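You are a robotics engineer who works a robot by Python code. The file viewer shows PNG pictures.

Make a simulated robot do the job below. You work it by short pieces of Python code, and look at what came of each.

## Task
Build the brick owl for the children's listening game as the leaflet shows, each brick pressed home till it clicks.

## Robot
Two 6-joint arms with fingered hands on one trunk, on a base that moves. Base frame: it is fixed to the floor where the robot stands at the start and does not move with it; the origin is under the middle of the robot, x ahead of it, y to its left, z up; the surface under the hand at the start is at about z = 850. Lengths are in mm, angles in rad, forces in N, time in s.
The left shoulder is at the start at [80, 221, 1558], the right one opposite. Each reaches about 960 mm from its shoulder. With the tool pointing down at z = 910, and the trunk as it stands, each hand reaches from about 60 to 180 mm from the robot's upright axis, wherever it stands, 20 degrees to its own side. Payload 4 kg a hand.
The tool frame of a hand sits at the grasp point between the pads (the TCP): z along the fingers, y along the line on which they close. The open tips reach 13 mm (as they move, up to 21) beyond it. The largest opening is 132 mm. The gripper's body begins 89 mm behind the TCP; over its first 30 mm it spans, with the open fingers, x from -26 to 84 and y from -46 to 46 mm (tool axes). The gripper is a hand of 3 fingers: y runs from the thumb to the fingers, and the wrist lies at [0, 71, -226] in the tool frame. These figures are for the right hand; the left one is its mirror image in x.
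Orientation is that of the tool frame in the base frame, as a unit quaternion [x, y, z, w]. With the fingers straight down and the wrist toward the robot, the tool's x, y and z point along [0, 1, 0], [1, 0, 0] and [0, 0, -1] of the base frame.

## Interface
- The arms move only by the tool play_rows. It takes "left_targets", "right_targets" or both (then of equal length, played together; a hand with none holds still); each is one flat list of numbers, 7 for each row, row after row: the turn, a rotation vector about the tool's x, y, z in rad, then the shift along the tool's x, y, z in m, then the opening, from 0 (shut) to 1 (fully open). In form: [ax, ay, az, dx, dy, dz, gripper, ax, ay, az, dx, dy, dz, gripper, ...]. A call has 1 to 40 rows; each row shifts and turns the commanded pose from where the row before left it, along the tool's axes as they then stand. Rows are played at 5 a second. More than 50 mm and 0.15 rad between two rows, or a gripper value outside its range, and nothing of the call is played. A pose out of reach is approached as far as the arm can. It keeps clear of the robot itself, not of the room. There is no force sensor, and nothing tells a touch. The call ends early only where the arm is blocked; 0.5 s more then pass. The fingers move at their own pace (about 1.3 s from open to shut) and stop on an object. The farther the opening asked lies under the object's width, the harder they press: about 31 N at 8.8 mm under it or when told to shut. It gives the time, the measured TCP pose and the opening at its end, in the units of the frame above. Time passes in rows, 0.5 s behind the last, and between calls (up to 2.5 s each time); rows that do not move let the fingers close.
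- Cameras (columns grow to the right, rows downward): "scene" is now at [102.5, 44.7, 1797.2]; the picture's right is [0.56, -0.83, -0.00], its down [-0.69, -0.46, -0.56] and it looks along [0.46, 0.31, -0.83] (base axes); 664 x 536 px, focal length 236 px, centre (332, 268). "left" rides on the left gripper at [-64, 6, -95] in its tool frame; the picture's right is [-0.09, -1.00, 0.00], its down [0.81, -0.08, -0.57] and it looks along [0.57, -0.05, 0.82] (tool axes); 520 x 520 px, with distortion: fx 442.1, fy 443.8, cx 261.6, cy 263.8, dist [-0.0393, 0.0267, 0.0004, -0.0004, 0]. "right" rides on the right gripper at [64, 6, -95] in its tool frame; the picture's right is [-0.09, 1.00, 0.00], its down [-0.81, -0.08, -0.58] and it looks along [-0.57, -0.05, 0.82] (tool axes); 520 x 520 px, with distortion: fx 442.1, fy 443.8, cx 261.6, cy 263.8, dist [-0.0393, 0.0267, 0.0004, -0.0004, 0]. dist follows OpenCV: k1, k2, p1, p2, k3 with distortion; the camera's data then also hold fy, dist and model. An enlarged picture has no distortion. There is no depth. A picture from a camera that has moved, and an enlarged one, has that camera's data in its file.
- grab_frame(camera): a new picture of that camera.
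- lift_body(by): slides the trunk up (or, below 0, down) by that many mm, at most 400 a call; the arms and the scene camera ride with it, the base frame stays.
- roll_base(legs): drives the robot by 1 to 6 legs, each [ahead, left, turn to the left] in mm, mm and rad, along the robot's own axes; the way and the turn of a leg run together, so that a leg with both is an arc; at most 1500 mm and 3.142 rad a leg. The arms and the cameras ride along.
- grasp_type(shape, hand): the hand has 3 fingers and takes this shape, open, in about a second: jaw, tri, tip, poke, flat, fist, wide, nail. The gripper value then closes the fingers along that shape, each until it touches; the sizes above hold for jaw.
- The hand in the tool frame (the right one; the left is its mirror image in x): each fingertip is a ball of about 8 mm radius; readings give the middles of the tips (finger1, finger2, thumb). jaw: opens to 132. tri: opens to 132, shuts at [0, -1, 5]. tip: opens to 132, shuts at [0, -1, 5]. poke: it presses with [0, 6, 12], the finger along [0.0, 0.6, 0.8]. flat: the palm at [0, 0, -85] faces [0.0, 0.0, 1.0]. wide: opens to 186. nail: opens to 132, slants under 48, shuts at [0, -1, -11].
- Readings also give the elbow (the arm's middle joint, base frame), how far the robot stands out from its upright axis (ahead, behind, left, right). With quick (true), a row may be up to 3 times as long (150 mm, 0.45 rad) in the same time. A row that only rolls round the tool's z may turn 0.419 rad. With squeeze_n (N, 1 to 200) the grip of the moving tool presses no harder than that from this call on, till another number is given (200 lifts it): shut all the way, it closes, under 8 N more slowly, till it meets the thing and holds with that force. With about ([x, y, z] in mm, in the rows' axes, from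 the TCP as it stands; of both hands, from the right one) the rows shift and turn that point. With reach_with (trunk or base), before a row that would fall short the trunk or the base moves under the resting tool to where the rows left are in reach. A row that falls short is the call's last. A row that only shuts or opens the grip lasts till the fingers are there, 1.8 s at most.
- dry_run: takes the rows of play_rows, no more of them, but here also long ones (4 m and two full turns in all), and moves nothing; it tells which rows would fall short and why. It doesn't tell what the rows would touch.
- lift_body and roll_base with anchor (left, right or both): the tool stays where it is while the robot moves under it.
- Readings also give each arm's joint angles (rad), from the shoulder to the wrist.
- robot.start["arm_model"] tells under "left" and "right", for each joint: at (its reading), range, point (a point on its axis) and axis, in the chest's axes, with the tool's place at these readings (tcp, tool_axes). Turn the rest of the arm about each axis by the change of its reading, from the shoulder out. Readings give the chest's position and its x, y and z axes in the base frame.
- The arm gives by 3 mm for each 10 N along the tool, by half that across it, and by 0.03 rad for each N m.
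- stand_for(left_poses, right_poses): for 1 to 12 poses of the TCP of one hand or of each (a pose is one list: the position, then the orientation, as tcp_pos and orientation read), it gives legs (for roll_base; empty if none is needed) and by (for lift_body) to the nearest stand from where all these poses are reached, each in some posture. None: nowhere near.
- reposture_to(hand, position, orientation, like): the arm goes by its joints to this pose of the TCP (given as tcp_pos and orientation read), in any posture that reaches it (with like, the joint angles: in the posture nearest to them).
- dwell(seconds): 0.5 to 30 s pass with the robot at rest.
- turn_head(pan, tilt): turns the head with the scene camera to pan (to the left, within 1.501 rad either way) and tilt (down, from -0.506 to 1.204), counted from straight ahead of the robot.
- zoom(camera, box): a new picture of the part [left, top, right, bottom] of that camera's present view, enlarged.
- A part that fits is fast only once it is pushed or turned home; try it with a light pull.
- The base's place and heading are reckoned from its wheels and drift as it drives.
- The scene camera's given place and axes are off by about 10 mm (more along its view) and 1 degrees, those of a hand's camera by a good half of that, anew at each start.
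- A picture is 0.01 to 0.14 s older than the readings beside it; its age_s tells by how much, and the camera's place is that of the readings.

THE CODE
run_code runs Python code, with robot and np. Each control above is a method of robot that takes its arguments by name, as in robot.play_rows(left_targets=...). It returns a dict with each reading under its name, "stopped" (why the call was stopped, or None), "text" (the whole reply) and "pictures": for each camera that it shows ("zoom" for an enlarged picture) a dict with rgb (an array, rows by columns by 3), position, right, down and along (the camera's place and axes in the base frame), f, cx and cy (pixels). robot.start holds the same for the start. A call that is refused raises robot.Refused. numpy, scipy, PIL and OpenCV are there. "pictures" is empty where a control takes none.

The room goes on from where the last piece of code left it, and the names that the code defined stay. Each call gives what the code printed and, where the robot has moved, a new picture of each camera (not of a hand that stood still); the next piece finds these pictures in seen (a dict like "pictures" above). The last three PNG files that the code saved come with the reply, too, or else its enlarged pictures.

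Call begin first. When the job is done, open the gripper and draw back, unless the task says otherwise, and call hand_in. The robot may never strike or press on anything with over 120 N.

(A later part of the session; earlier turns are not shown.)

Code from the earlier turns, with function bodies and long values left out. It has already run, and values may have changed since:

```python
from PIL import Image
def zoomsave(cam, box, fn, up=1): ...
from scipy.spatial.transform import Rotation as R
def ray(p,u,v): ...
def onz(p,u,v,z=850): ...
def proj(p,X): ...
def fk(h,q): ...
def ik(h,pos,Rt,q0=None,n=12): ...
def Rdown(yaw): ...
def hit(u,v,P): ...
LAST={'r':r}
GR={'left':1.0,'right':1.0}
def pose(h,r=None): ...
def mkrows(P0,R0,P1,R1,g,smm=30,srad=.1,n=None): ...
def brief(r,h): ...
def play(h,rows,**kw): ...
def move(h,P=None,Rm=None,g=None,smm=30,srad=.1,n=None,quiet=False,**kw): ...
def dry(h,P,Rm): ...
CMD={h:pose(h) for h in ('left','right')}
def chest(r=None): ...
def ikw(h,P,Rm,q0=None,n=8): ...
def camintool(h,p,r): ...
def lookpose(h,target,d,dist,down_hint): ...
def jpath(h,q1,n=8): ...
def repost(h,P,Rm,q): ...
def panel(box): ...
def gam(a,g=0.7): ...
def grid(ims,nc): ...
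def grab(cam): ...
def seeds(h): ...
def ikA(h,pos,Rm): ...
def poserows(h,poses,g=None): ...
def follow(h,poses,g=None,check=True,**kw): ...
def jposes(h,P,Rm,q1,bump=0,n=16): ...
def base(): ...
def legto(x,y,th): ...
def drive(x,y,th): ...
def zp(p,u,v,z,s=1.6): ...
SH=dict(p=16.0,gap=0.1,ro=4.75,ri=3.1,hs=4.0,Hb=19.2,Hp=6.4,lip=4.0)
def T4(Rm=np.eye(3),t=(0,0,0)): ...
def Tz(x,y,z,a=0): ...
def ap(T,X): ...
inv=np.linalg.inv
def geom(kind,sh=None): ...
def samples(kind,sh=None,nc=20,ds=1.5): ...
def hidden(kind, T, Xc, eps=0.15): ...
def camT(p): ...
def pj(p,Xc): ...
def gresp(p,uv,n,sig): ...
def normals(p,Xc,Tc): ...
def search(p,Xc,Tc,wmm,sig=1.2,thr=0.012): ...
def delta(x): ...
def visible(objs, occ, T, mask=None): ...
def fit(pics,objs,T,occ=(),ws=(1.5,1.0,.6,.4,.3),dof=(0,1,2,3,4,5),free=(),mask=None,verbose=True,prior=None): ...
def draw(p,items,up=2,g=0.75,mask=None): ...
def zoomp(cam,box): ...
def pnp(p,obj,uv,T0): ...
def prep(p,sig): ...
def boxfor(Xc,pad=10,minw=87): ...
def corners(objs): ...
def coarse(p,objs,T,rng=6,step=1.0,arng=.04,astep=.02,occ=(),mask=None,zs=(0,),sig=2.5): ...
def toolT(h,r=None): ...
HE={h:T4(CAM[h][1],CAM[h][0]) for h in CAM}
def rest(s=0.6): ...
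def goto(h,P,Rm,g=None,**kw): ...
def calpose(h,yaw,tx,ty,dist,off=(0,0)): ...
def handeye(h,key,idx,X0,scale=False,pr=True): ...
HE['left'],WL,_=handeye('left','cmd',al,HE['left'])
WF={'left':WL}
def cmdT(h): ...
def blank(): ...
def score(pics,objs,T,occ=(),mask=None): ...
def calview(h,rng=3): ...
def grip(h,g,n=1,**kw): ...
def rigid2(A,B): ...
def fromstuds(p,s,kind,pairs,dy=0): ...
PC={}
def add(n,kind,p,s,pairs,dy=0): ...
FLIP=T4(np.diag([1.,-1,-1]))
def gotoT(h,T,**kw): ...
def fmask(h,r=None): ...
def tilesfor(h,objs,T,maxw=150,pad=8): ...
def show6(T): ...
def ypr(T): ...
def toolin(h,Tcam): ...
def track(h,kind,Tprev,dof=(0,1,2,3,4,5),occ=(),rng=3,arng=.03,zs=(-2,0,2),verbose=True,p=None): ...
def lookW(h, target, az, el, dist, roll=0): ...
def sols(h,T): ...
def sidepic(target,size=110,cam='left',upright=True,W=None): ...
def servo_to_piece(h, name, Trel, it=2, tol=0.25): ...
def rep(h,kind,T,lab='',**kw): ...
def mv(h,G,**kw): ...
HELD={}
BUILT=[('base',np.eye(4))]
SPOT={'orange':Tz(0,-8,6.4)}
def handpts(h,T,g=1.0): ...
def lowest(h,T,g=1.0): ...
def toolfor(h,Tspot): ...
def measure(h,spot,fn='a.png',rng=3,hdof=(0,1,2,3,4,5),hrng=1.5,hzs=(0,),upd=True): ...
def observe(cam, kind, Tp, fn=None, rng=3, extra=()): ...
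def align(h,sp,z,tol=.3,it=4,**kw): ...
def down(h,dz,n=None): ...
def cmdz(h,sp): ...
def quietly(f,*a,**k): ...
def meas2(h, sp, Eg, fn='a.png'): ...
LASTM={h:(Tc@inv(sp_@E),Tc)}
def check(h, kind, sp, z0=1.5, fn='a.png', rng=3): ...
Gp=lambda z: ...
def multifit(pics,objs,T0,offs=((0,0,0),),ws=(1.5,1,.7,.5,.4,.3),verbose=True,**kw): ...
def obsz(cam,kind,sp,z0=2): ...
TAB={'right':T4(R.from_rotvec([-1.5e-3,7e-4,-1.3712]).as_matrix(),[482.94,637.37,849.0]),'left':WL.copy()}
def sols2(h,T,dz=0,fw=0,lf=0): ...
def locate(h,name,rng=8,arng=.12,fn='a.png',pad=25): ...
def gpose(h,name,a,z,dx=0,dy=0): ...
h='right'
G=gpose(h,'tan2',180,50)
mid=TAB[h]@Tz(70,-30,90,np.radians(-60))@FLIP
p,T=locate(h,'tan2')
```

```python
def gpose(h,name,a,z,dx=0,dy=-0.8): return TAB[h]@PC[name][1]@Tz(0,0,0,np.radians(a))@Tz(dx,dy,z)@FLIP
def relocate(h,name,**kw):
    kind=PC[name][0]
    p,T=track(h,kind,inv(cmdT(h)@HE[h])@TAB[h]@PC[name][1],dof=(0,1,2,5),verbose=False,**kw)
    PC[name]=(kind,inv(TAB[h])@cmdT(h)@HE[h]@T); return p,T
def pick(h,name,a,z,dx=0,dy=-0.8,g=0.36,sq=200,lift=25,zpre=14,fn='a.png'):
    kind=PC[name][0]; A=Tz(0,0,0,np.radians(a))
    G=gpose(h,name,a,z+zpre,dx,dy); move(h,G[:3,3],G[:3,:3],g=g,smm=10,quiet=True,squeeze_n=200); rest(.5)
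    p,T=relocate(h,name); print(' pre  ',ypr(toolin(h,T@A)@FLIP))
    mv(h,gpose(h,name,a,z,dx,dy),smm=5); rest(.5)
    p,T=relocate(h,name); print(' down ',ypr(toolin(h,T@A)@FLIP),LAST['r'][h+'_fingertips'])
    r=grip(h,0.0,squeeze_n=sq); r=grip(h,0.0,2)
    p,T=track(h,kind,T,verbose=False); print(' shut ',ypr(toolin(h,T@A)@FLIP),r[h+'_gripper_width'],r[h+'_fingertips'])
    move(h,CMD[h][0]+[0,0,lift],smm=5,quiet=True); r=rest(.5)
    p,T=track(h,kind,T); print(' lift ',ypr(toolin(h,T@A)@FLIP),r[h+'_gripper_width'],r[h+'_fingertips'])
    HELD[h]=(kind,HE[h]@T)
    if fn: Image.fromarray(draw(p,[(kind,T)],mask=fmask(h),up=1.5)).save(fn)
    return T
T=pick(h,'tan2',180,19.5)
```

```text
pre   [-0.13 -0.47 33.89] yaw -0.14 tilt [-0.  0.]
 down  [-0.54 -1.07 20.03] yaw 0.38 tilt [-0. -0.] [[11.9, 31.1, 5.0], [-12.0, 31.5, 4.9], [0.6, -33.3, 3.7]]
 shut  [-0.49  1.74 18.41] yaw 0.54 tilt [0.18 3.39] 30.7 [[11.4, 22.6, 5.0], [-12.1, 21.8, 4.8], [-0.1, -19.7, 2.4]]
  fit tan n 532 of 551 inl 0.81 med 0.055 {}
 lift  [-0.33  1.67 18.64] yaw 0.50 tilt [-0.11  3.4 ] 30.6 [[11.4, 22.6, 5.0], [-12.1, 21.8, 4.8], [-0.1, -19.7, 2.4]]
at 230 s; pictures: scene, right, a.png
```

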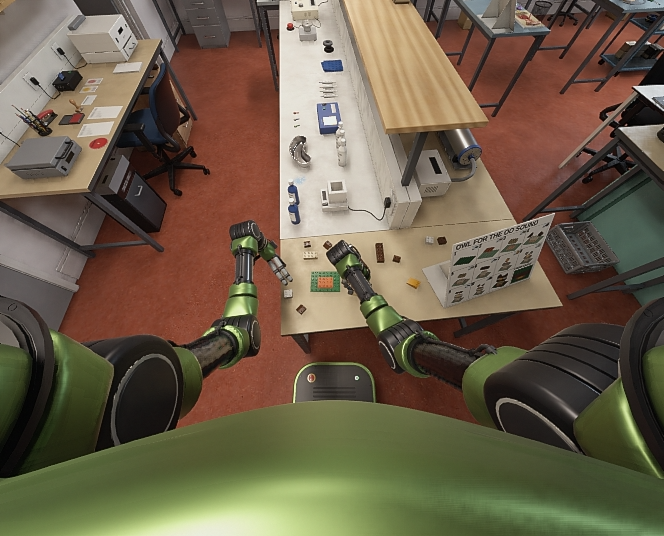

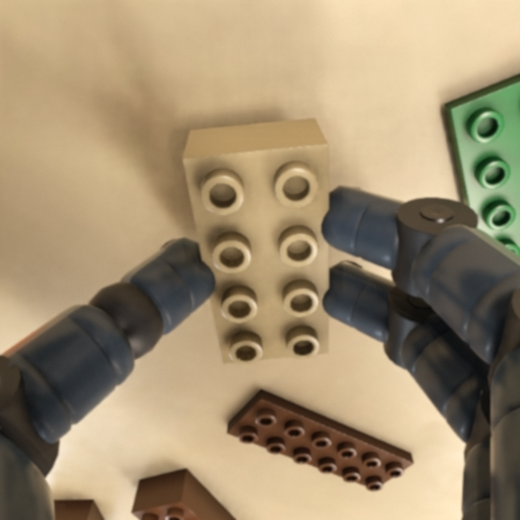

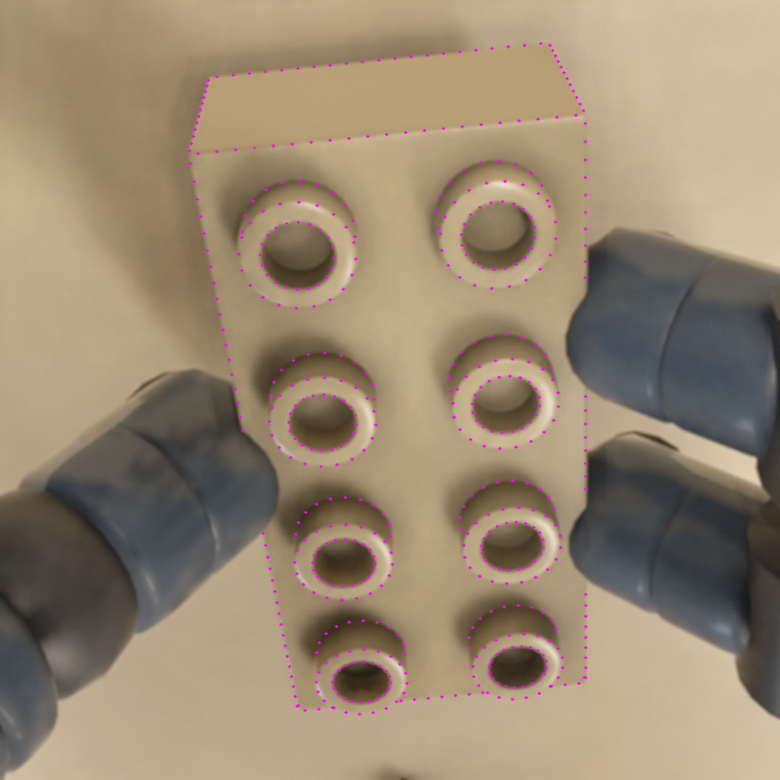

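```python
sp_=Tz(0,0,12.8,np.pi)
mid=TAB[h]@Tz(100,-35,75,np.radians(-60))@FLIP
G=toolfor(h,Tz(0,0,40)@sp_)
follow(h,[(mid[:3,3],mid[:3,:3]),(G[:3,3],G[:3,:3])])
mv(h,toolfor(h,Tz(0,0,14)@sp_),smm=8); rest(.5)
E=measure(h,sp_,fn=None,rng=4)
mv(h,toolfor(h,Tz(0,0,7)@sp_),smm=4); rest(.5)
E=measure(h,sp_)
```

```text
right t 233.7 pos [481.9 637.2 922.1] dpos [-0.3  0.5  2.5] drot [ 0.003 -0.003 -0.001] w 30.8 q [-0.6, 0.202, 0.0, 1.344, -0.403, -1.026, -2.424] 
  fit tan n 502 of 549 inl 0.80 med 0.051 {}
  fit base n 1233 of 1481 inl 0.79 med 0.057 {}
 piece vs spot: [ 0.11 -1.09 13.88] yaw 0.03 tilt [ 0.22 -1.84] | in hand [ 0.32 -0.52 18.85] yaw -179.53 tilt [-0.49 -1.21] w 30.2
  fit tan n 500 of 550 inl 0.79 med 0.051 {}
  fit base n 1267 of 1483 inl 0.75 med 0.061 {}
 piece vs spot: [-0.16  0.2   6.47] yaw -0.00 tilt [0.32 0.11] | in hand [ 0.31 -0.47 18.87] yaw -179.50 tilt [-0.43 -1.31] w 30.2
at 237 s; pictures: scene, right, a.png
```

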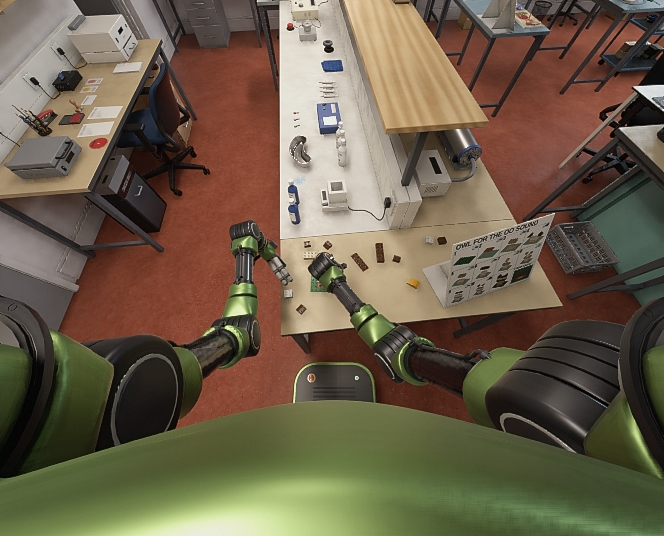

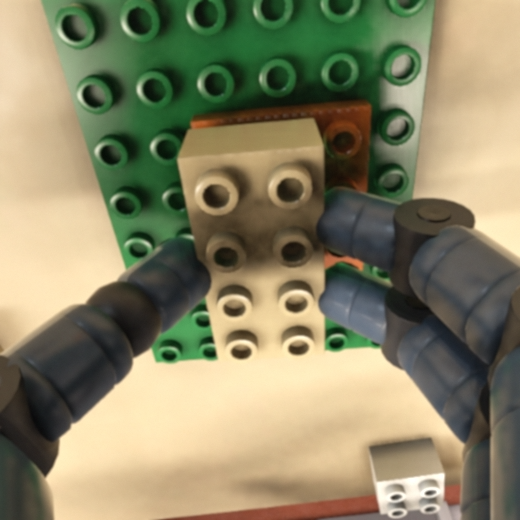

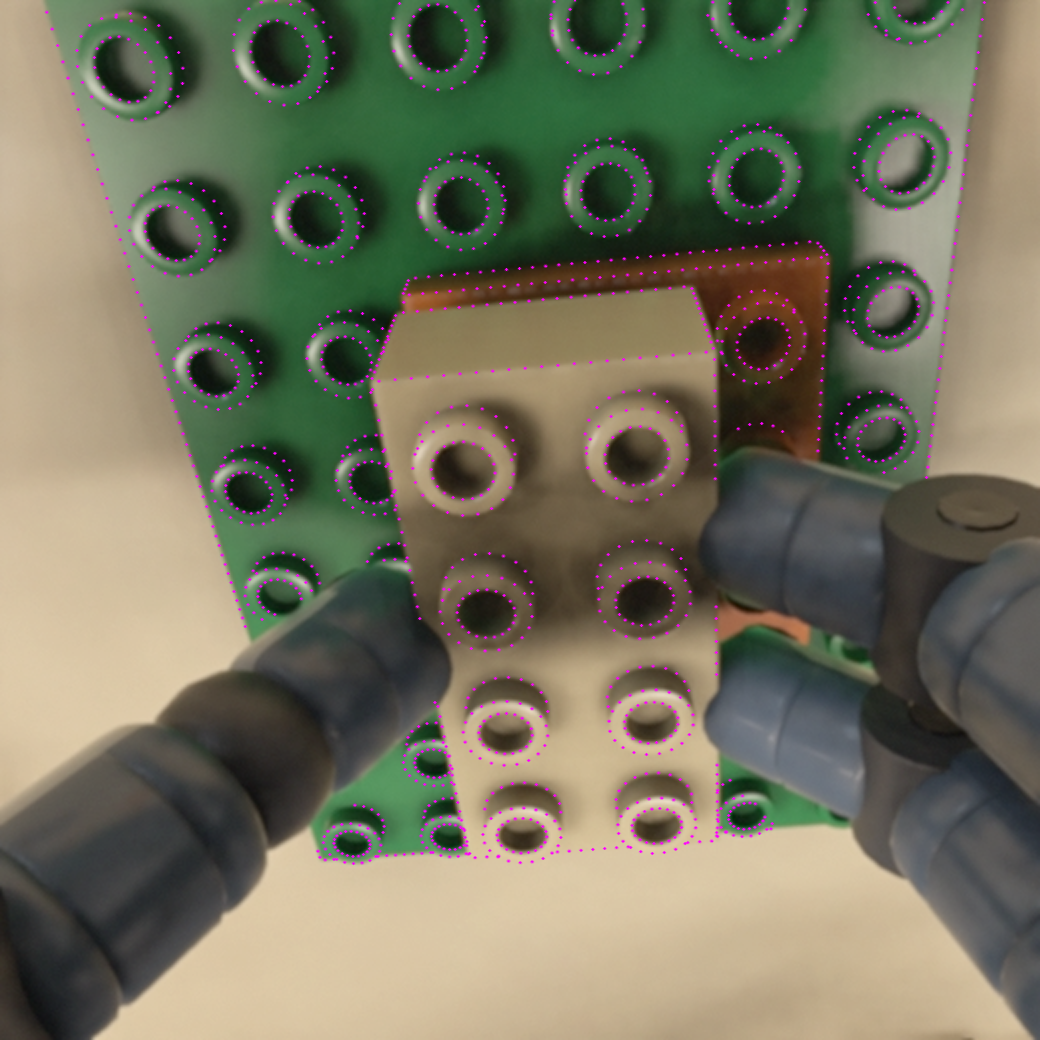

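```python
def push(h,sp,E,steps,stop=.35):
    Tc=inv(HE[h])@HELD[h][1]; LASTM[h]=(Tc@inv(sp@E),Tc)
    for dz in steps:
        down(h,dz); E=meas2(h,sp,E)
        if E[2,3]<stop: break
        if np.abs(E[:2,3]).max()>1.6: print('off the studs?'); break
    return E
E=push(h,sp_,E,(2.5,2,3,3,3,3))
print(LAST['r'][h+'_fingertips'])
```

```text
cmd 4.0 piece [-0.85  0.28  5.24] yaw -0.01 tilt [ 0.6  -0.43] | hand [ 0.51 -0.55 18.6 ] yaw -179.49 tilt [-0.77 -0.99] w 30.2 z 887.6
cmd 2.0 piece [-0.1  -0.03  3.67] yaw -0.03 tilt [ 0.06 -0.14] | hand [ 0.36 -0.49 18.6 ] yaw -179.54 tilt [-0.23 -1.13] w 30.2 z 886.1
cmd -1.0 piece [-0.03 -0.12  3.32] yaw -0.06 tilt [ 0.04 -0.36] | hand [ 0.38 -0.46 18.29] yaw -179.54 tilt [-0.27 -0.89] w 30.3 z 884.6
cmd -4.0 piece [-0.22  0.03  3.36] yaw -0.06 tilt [ 0.32 -0.88] | hand [ 0.54 -0.52 17.82] yaw -179.52 tilt [-0.56 -0.32] w 30.5 z 884.3
cmd -7.0 piece [-0.29  0.04  2.84] yaw -0.02 tilt [ 0.99 -0.29] | hand [ 0.59 -1.36 17.23] yaw -179.54 tilt [-1.21 -0.91] w 32.5 z 882.1
cmd -10.0 piece [-0.15 -0.04  0.88] yaw -0.05 tilt [0.55 1.62] | hand [ 0.6  -2.34 16.93] yaw -179.54 tilt [-0.79 -2.75] w 32.2 z 881.0
[[12.4, 23.1, 3.4], [-11.8, 21.9, 3.0], [0.3, -19.8, 2.7]]
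at 244 s; pictures: scene, right, a.png
```

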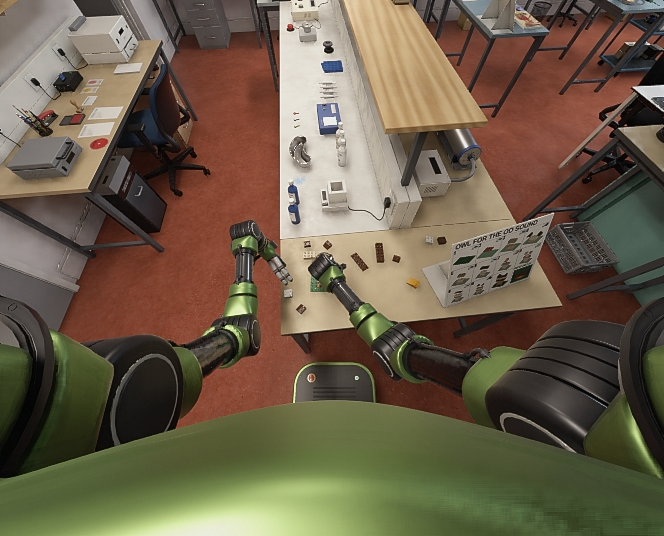

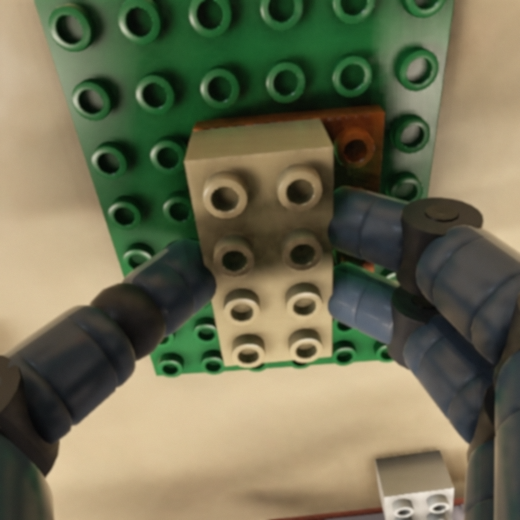

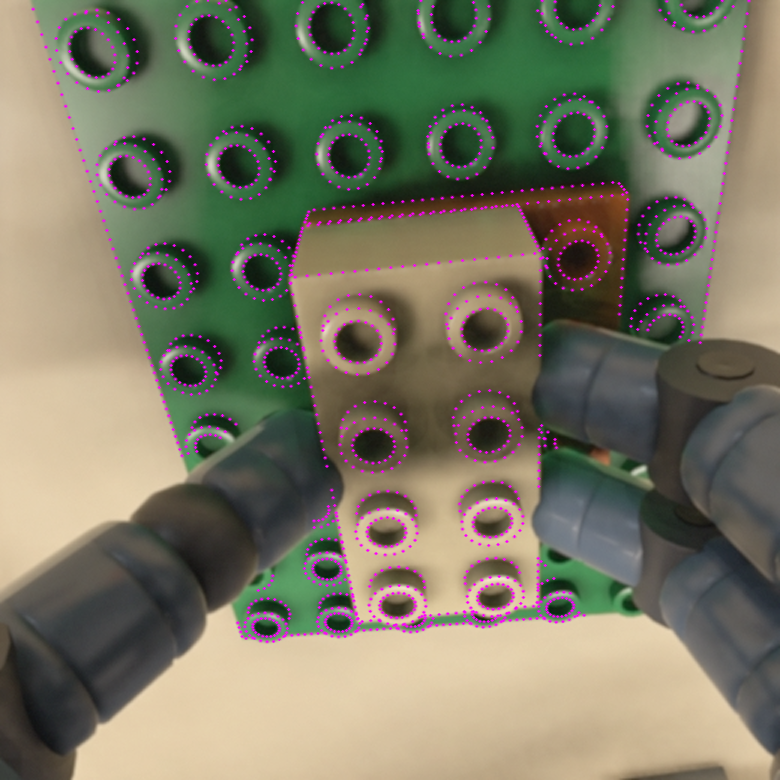

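```python
for dz in (3,2.5):
    down(h,dz); E=meas2(h,sp_,E,fn=None)
def release(h,sp,g=0.36,up=50):
    # take the load off, open, lift
    Tb,Tc=LASTM[h]; zc=(inv(sp)@inv(WF[h])@cmdT(h)@HE[h]@Tc)[2,3]; E=inv(sp)@inv(Tb)@Tc
    dz=E[2,3]-zc-1.5
    if dz>0: move(h,CMD[h][0]+WF[h][:3,2]*dz,smm=3,quiet=True)
    grip(h,g,squeeze_n=200)
    move(h,CMD[h][0]+WF[h][:3,2]*up,smm=7,quiet=True)
release(h,sp_); grip(h,0.9); rest(.5)
E=check(h,'tan',sp_,z0=.3,rng=5); print(show6(WF[h]))
p,E2,(Tb,Tc)=obsz('left','tan',sp_,0); print(ypr(E2))
Image.fromarray(gam(p['rgb'])).resize((780,780),Image.LANCZOS).save('b.png')
```

```text
cmd -13.0 piece [-0.19 -0.01  0.6 ] yaw 0.03 tilt [0.12 1.17] | hand [ 0.71 -2.39 16.57] yaw -179.55 tilt [-0.43 -2.41] w 32.1 z 879.8
cmd -15.5 piece [-0.19 -0.05  0.39] yaw -0.04 tilt [0.15 0.46] | hand [ 0.77 -2.36 16.31] yaw -179.47 tilt [-0.48 -1.77] w 32.2 z 879.3
  fit base n 2042 of 2430 inl 0.77 med 0.063 {}
  fit tan n 526 of 581 inl 0.75 med 0.062 {}
 CHECK tan [-0.09  0.06  0.07] yaw 0.02 tilt [0.03 0.19]
[479.7  636.37 848.38] rot [-2.4000e-03  1.3000e-03 -1.3699e+00]
[-0.   -0.    0.06] yaw -0.00 tilt [0.16 0.32]
at 253 s; pictures: scene, right, a.png, b.png
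```

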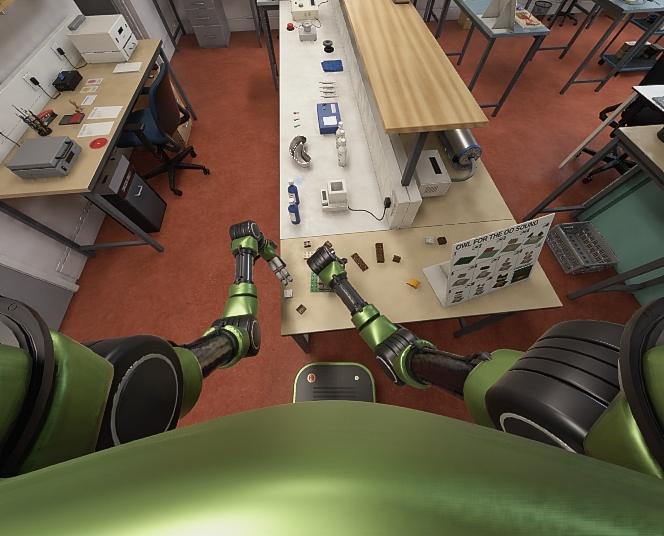

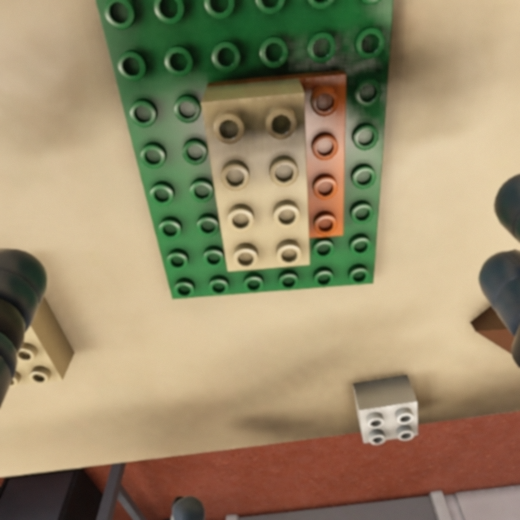

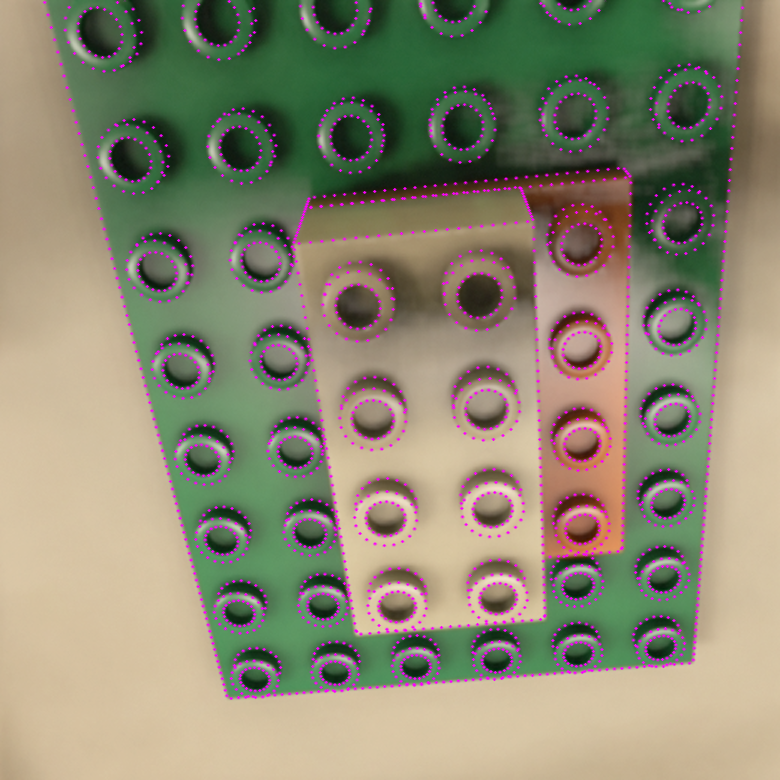

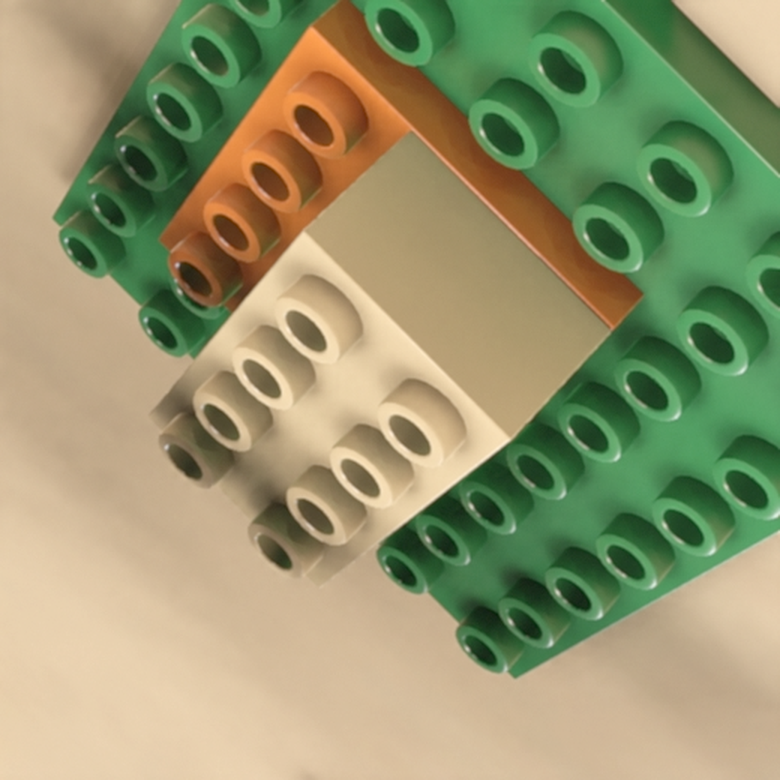

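```python
def toppress(h,X,Y,ztop,Fmax,yaw=0,sink=1.5,cam='left',kind=None,sp=None,steps=3,lead=1.5,ramp=3.5,after=45):
    # shut fingers press at (X,Y) of the owl frame; ztop = height of the surface they meet
    A=Tz(X,Y,0,yaw); zc=ztop-sink+12.3
    G=lambda z,dy: WF[h]@A@Tz(0,dy,z)@FLIP
    if GR[h]!=0: grip(h,0.0,squeeze_n=200)
    mv(h,G(zc+25,lead),smm=15); mv(h,G(zc+5,lead),smm=8); r=rest(.5)
    P0=np.array(r[h+'_tcp_pos'])-CMD[h][0]; tot=Fmax*.3+Fmax*.085
    for i in range(1,steps+1):
        s=i/steps; mv(h,G(zc-tot*s,lead-ramp*s*Fmax/50),smm=2); r=rest(.5)
        d=np.array(r[h+'_tcp_pos'])-CMD[h][0]-P0; F=d[2]/.3; txt=''
        if kind and cam: p,E,(Tb,Tc)=obsz(cam,kind,sp,0.5); txt=ypr(E)
        print('  F~%.0f'%F,'side',(WF[h][:3,:3].T@d)[:2].round(1),txt,r[h+'_fingertips'])
        if F>Fmax: break
    if kind and cam: Image.fromarray(gam(p['rgb'])).save('c.png')
    mv(h,G(zc+3,lead),smm=3); mv(h,G(zc+after,lead),smm=12)
toppress(h,0,0,32+4.2,48,kind='tan',sp=sp_)
grip(h,0.9); rest(.5)
E=check(h,'tan',sp_,z0=.1,rng=5); print(show6(WF[h]))
p,E2,(Tb,Tc)=obsz('left','tan',sp_,0); print(ypr(E2))
Image.fromarray(gam(p['rgb'])).resize((780,780),Image.LANCZOS).save('b.png')
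```

```text
F~16 side [-2.1  1.6] [-0.    0.   -0.06] yaw 0.00 tilt [ 0.13 -0.41] [[11.9, -2.6, 0.2], [-12.1, -1.4, 1.2], [-0.1, 3.1, 0.8]]
  F~34 side [-1.8  2.8] [ 0.   -0.    0.07] yaw 0.00 tilt [ 0.34 -0.43] [[11.9, -2.6, 0.2], [-12.1, -1.4, 1.2], [0.4, 2.5, 0.2]]
  F~49 side [-2.2  3.6] [ 0.   -0.    0.15] yaw 0.00 tilt [ 0.49 -0.37] [[11.8, -4.5, -1.1], [-11.5, -4.3, -1.4], [0.1, 2.7, -1.2]]
  fit base n 1943 of 2437 inl 0.76 med 0.062 {}
  fit tan n 527 of 584 inl 0.74 med 0.060 {}
 CHECK tan [-0.    0.05 -0.1 ] yaw -0.02 tilt [-0.15 -0.21]
[479.16 636.02 848.32] rot [-0.0062 -0.0021 -1.3677]
[-0.    0.   -0.04] yaw 0.00 tilt [ 0.12 -0.14]
at 272 s; pictures: scene, right, c.png, a.png, b.png
```

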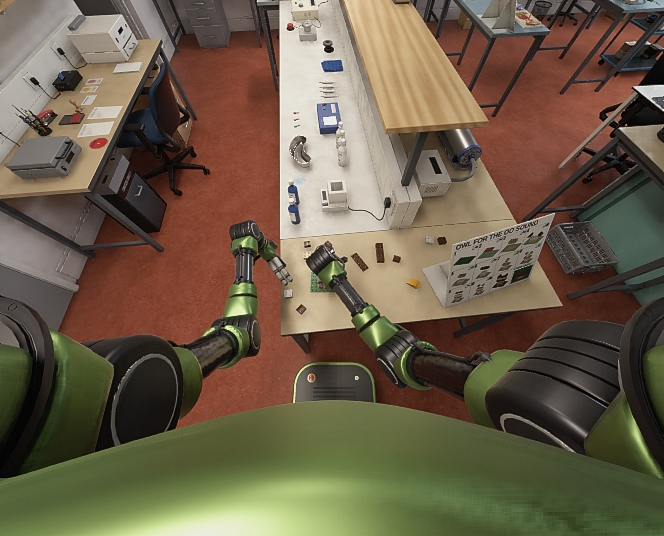

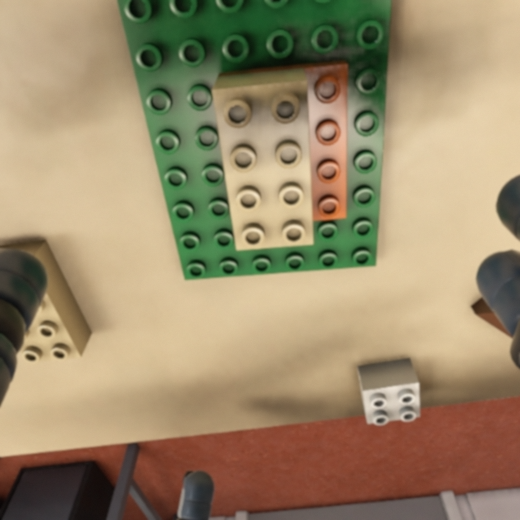

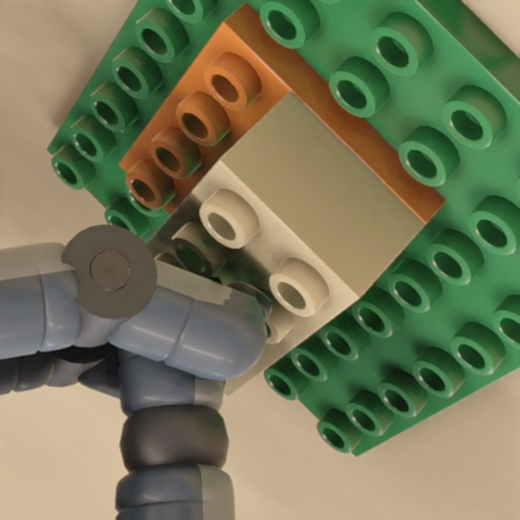

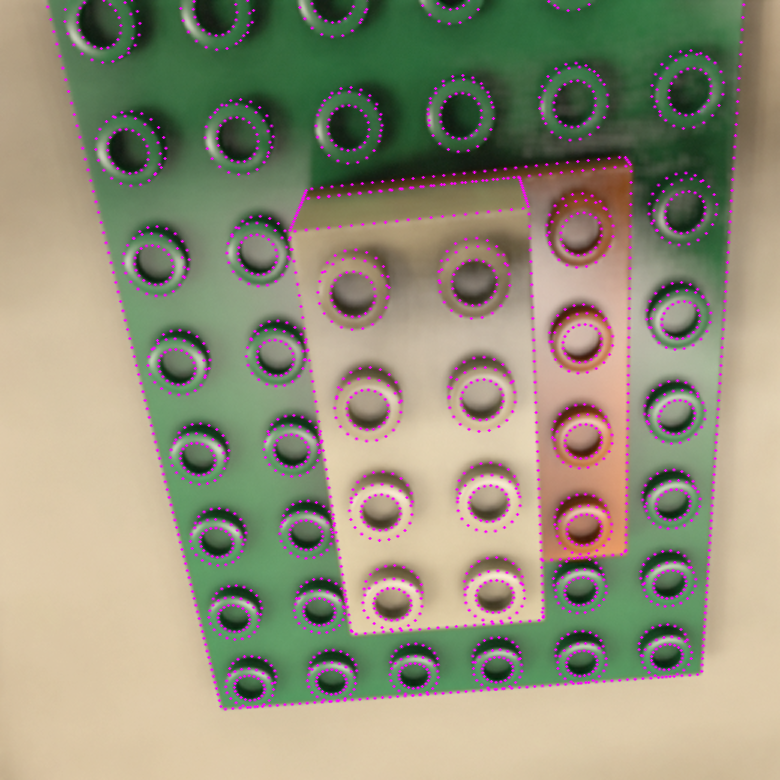

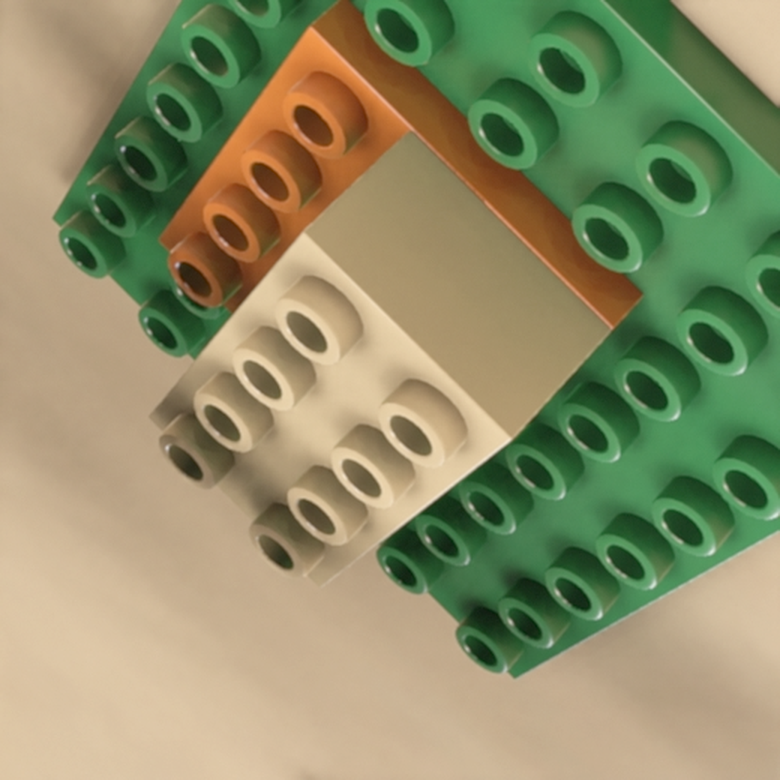

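```python
BUILT.append(('tan',Tz(0,0,12.8)))
OBSL=cmdT('left')
Tl=lookW('left',[0,0,20],-10,32,430,-45); print(lowest('left',Tl),sols('left',Tl))
gotoT('left',Tl)
G=gpose(h,'s3',180,52)
follow(h,[(CMD[h][0]+[0,0,10],CMD[h][1]),(G[:3,3]+[0,0,35],G[:3,:3]),(G[:3,3],G[:3,:3])],g=0.5); rest()
p,T=locate(h,'s3',arng=.15)
_=fit([p],'slope',T,mask=fmask(h),ws=(1.5,1,.8,.6,.4,.3),free=('lip',),dof=(0,1,2,5))
```

```text
(array([215., 209., 127., 250., 244., 161., 220., 224., 290., 339.]), array([[-232.,   -9.,  224.],
       [-254.,  -17.,  218.],
       [-267.,  106.,  136.]])) []
left t 273.3 pos [ 475.4  897.4 1031.3] dpos [ 0.1 -1.4 -1.9] drot [0.002 0.    0.008] w 130.5 q [0.274, 0.489, 0.0, 1.21, 0.232, -1.613, -3.007] 
right t 275.3 pos [339.9 707.8 902.8] dpos [-0.2  0.5  1.6] drot [0.    0.003 0.   ] w 65.2 q [-1.005, 0.281, 0.0, 1.171, -0.688, -1.569, -1.389] 
  coarse [-2.  2.  0.] 0.03 score 0.202
  fit slope n 216 of 261 inl 0.68 med 0.074 {}
  s3 [ -95.98 -128.23   -0.49] yaw 140.51 tilt [ 0. -0.]
  fit slope n 244 of 260 inl 0.78 med 0.050 {'lip': np.float64(7.62)}
at 276 s; pictures: scene, right, left, a.png
```

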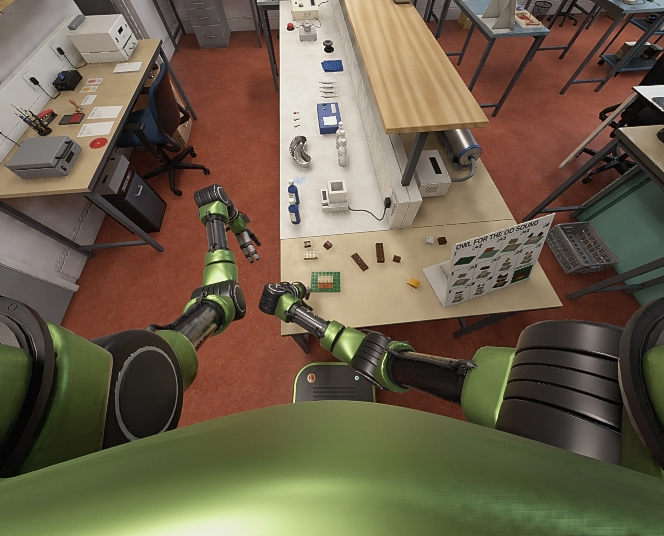

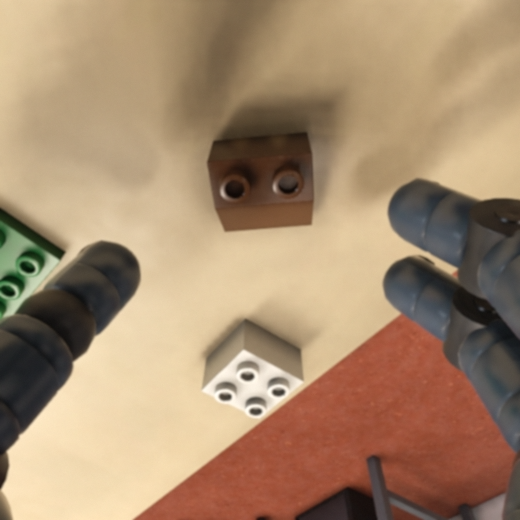

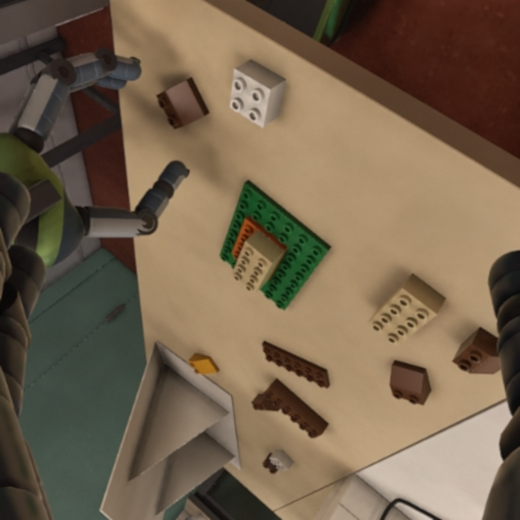

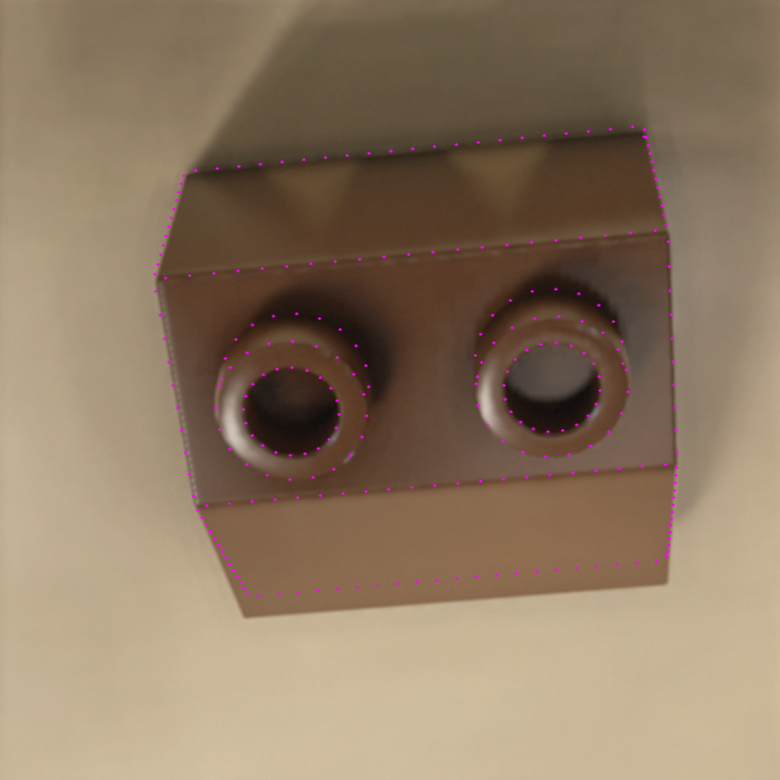

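```python
SH['lip']=7.0
T=fit([p],'slope',T,mask=fmask(h),ws=(.8,.6,.4,.3),free=('lip',),dof=(0,1,2,5))
pl,Tl_=track('left','slope',inv(cmdT('left')@HE['left'])@TAB['left']@PC['s3'][1],rng=6,dof=(0,1,2,5))
_=fit([pl],'slope',Tl_,ws=(.8,.6,.4,.3),free=('lip',),dof=(0,1,2,5))
Image.fromarray(draw(pl,[('slope',Tl_)],up=1.5)).save('b.png')
T=pick(h,'s3',180,15.0,dx=-0.5,sq=7,zpre=16)
```

```text
fit slope n 243 of 259 inl 0.78 med 0.050 {'lip': np.float64(7.62)}
  fit slope n 258 of 263 inl 0.81 med 0.050 {}
  fit slope n 258 of 263 inl 0.82 med 0.043 {'lip': np.float64(7.13)}
 pre   [ 0.09 -0.58 30.91] yaw -0.08 tilt [-0. -0.]
 down  [ 0.17 -1.28 14.92] yaw 0.31 tilt [0. 0.] [[12.1, 31.3, 5.3], [-11.9, 32.4, 5.7], [-0.1, -32.5, 4.5]]
 shut  [-0.52  1.28 13.73] yaw -1.00 tilt [-0.24  1.13] 28.3 [[12.6, 22.9, 4.3], [-12.5, 23.0, 4.9], [0.7, -21.1, 3.7]]
  fit slope n 235 of 243 inl 0.81 med 0.051 {}
 lift  [1.00e-02 1.14e+00 1.44e+01] yaw -0.85 tilt [-0.36  1.24] 28.3 [[12.6, 22.9, 4.3], [-12.5, 23.0, 4.9], [0.7, -21.1, 3.7]]
at 284 s; pictures: scene, right, b.png, a.png
```

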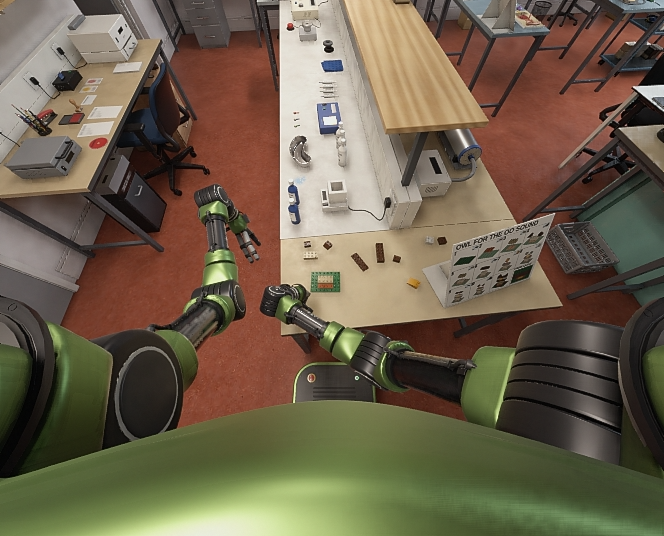

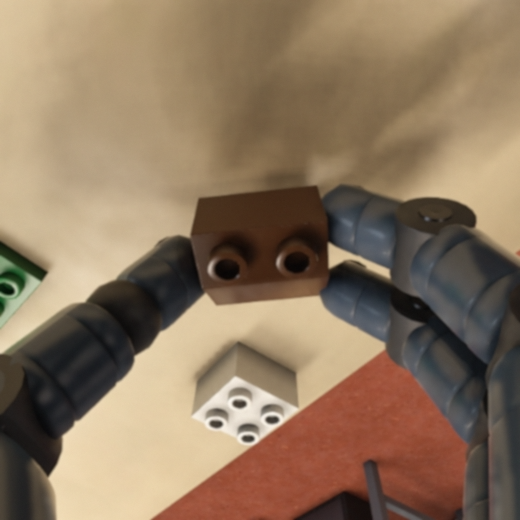

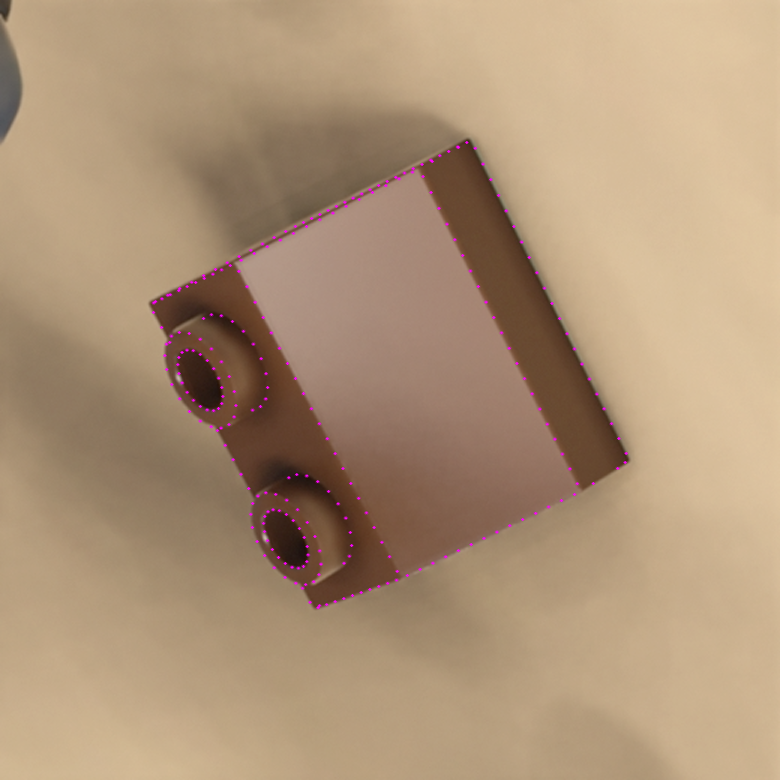

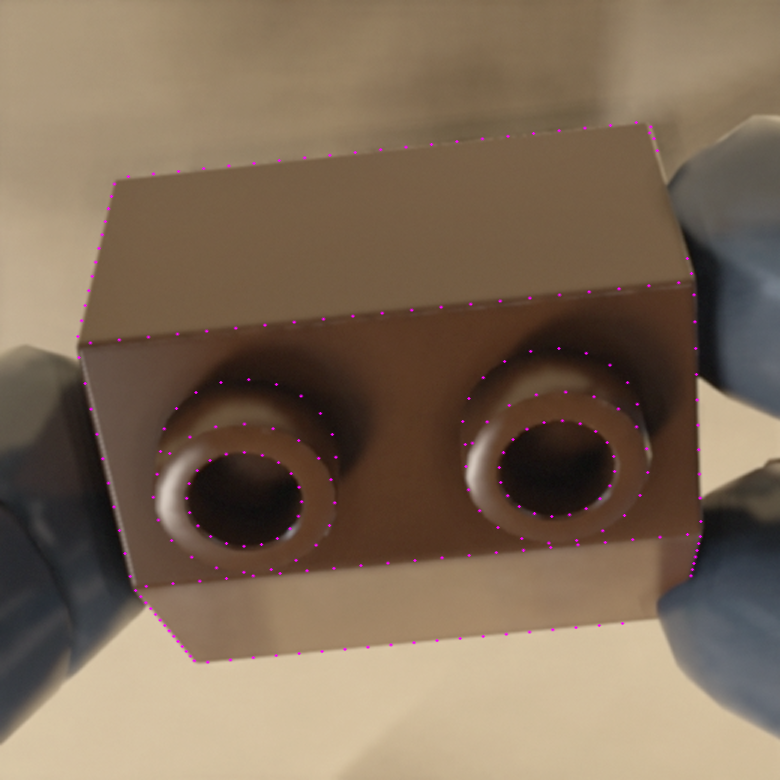

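```python
SH['lip']=7.2
sp_=Tz(-48,0,6.4,np.pi)
G=toolfor(h,Tz(-6,0,45)@sp_)
follow(h,[(CMD[h][0]+[0,0,25],CMD[h][1]),(G[:3,3],G[:3,:3])])
Tl=lookW('left',[-48,0,20],3,28,300,-45); print(lowest('left',Tl),sols('left',Tl))
gotoT('left',Tl); rest(.5)
E=measure(h,sp_,fn=None,rng=4)
mv(h,toolfor(h,Tz(-3,0,9)@sp_),smm=6); rest(.5)
E=measure(h,sp_)
print('left cam:',ypr(inv(sp_)@observe('left','slope',sp_@E,fn='b.png',rng=5)))
```

```text
right t 285.7 pos [470.1 688.2 915.3] dpos [ 0.6 -1.3  1.5] drot [-0.003 -0.004 -0.004] w 28.3 q [-0.714, 0.29, 0.0, 1.201, -0.527, -1.023, -2.239] 
(array([137., 130.,  46., 171., 163.,  78., 136., 137., 205., 253.]), array([[-171.,  -55.,  146.],
       [-190.,  -69.,  139.],
       [-224.,   49.,   55.]])) [([0.26, 0.28, 0.0, 1.28, 0.28, -1.44, -2.81], 0.19)]
left t 287.4 pos [433.8 835.4 954.4] dpos [ 0.8 -1.9  0.5] drot [ 0.001 -0.001  0.   ] w 130.5 q [0.264, 0.265, 0.0, 1.297, 0.278, -1.442, -2.806] 
  fit slope n 240 of 245 inl 0.76 med 0.053 {}
  fit base n 1324 of 2742 inl 0.70 med 0.075 {}
 piece vs spot: [5.540e+00 4.000e-02 4.394e+01] yaw -0.02 tilt [ 0.18 -1.52] | in hand [-0.1  -0.3  14.88] yaw 179.02 tilt [0.53 0.57] w 27.6
  fit slope n 227 of 247 inl 0.74 med 0.052 {}
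  fit base n 1788 of 2347 inl 0.72 med 0.073 {}
 piece vs spot: [3.32 1.35 9.74] yaw -0.15 tilt [-0.17 -0.41] | in hand [ 0.02 -0.45 14.71] yaw 179.08 tilt [0.51 0.55] w 27.5
  fit base n 1898 of 2405 inl 0.42 med 0.147 {}
  fit slope n 227 of 245 inl 0.71 med 0.036 {}
left cam: [2.5  1.32 9.35] yaw -0.07 tilt [-0.   -0.24]
at 290 s; pictures: scene, right, left, a.png, b.png
```

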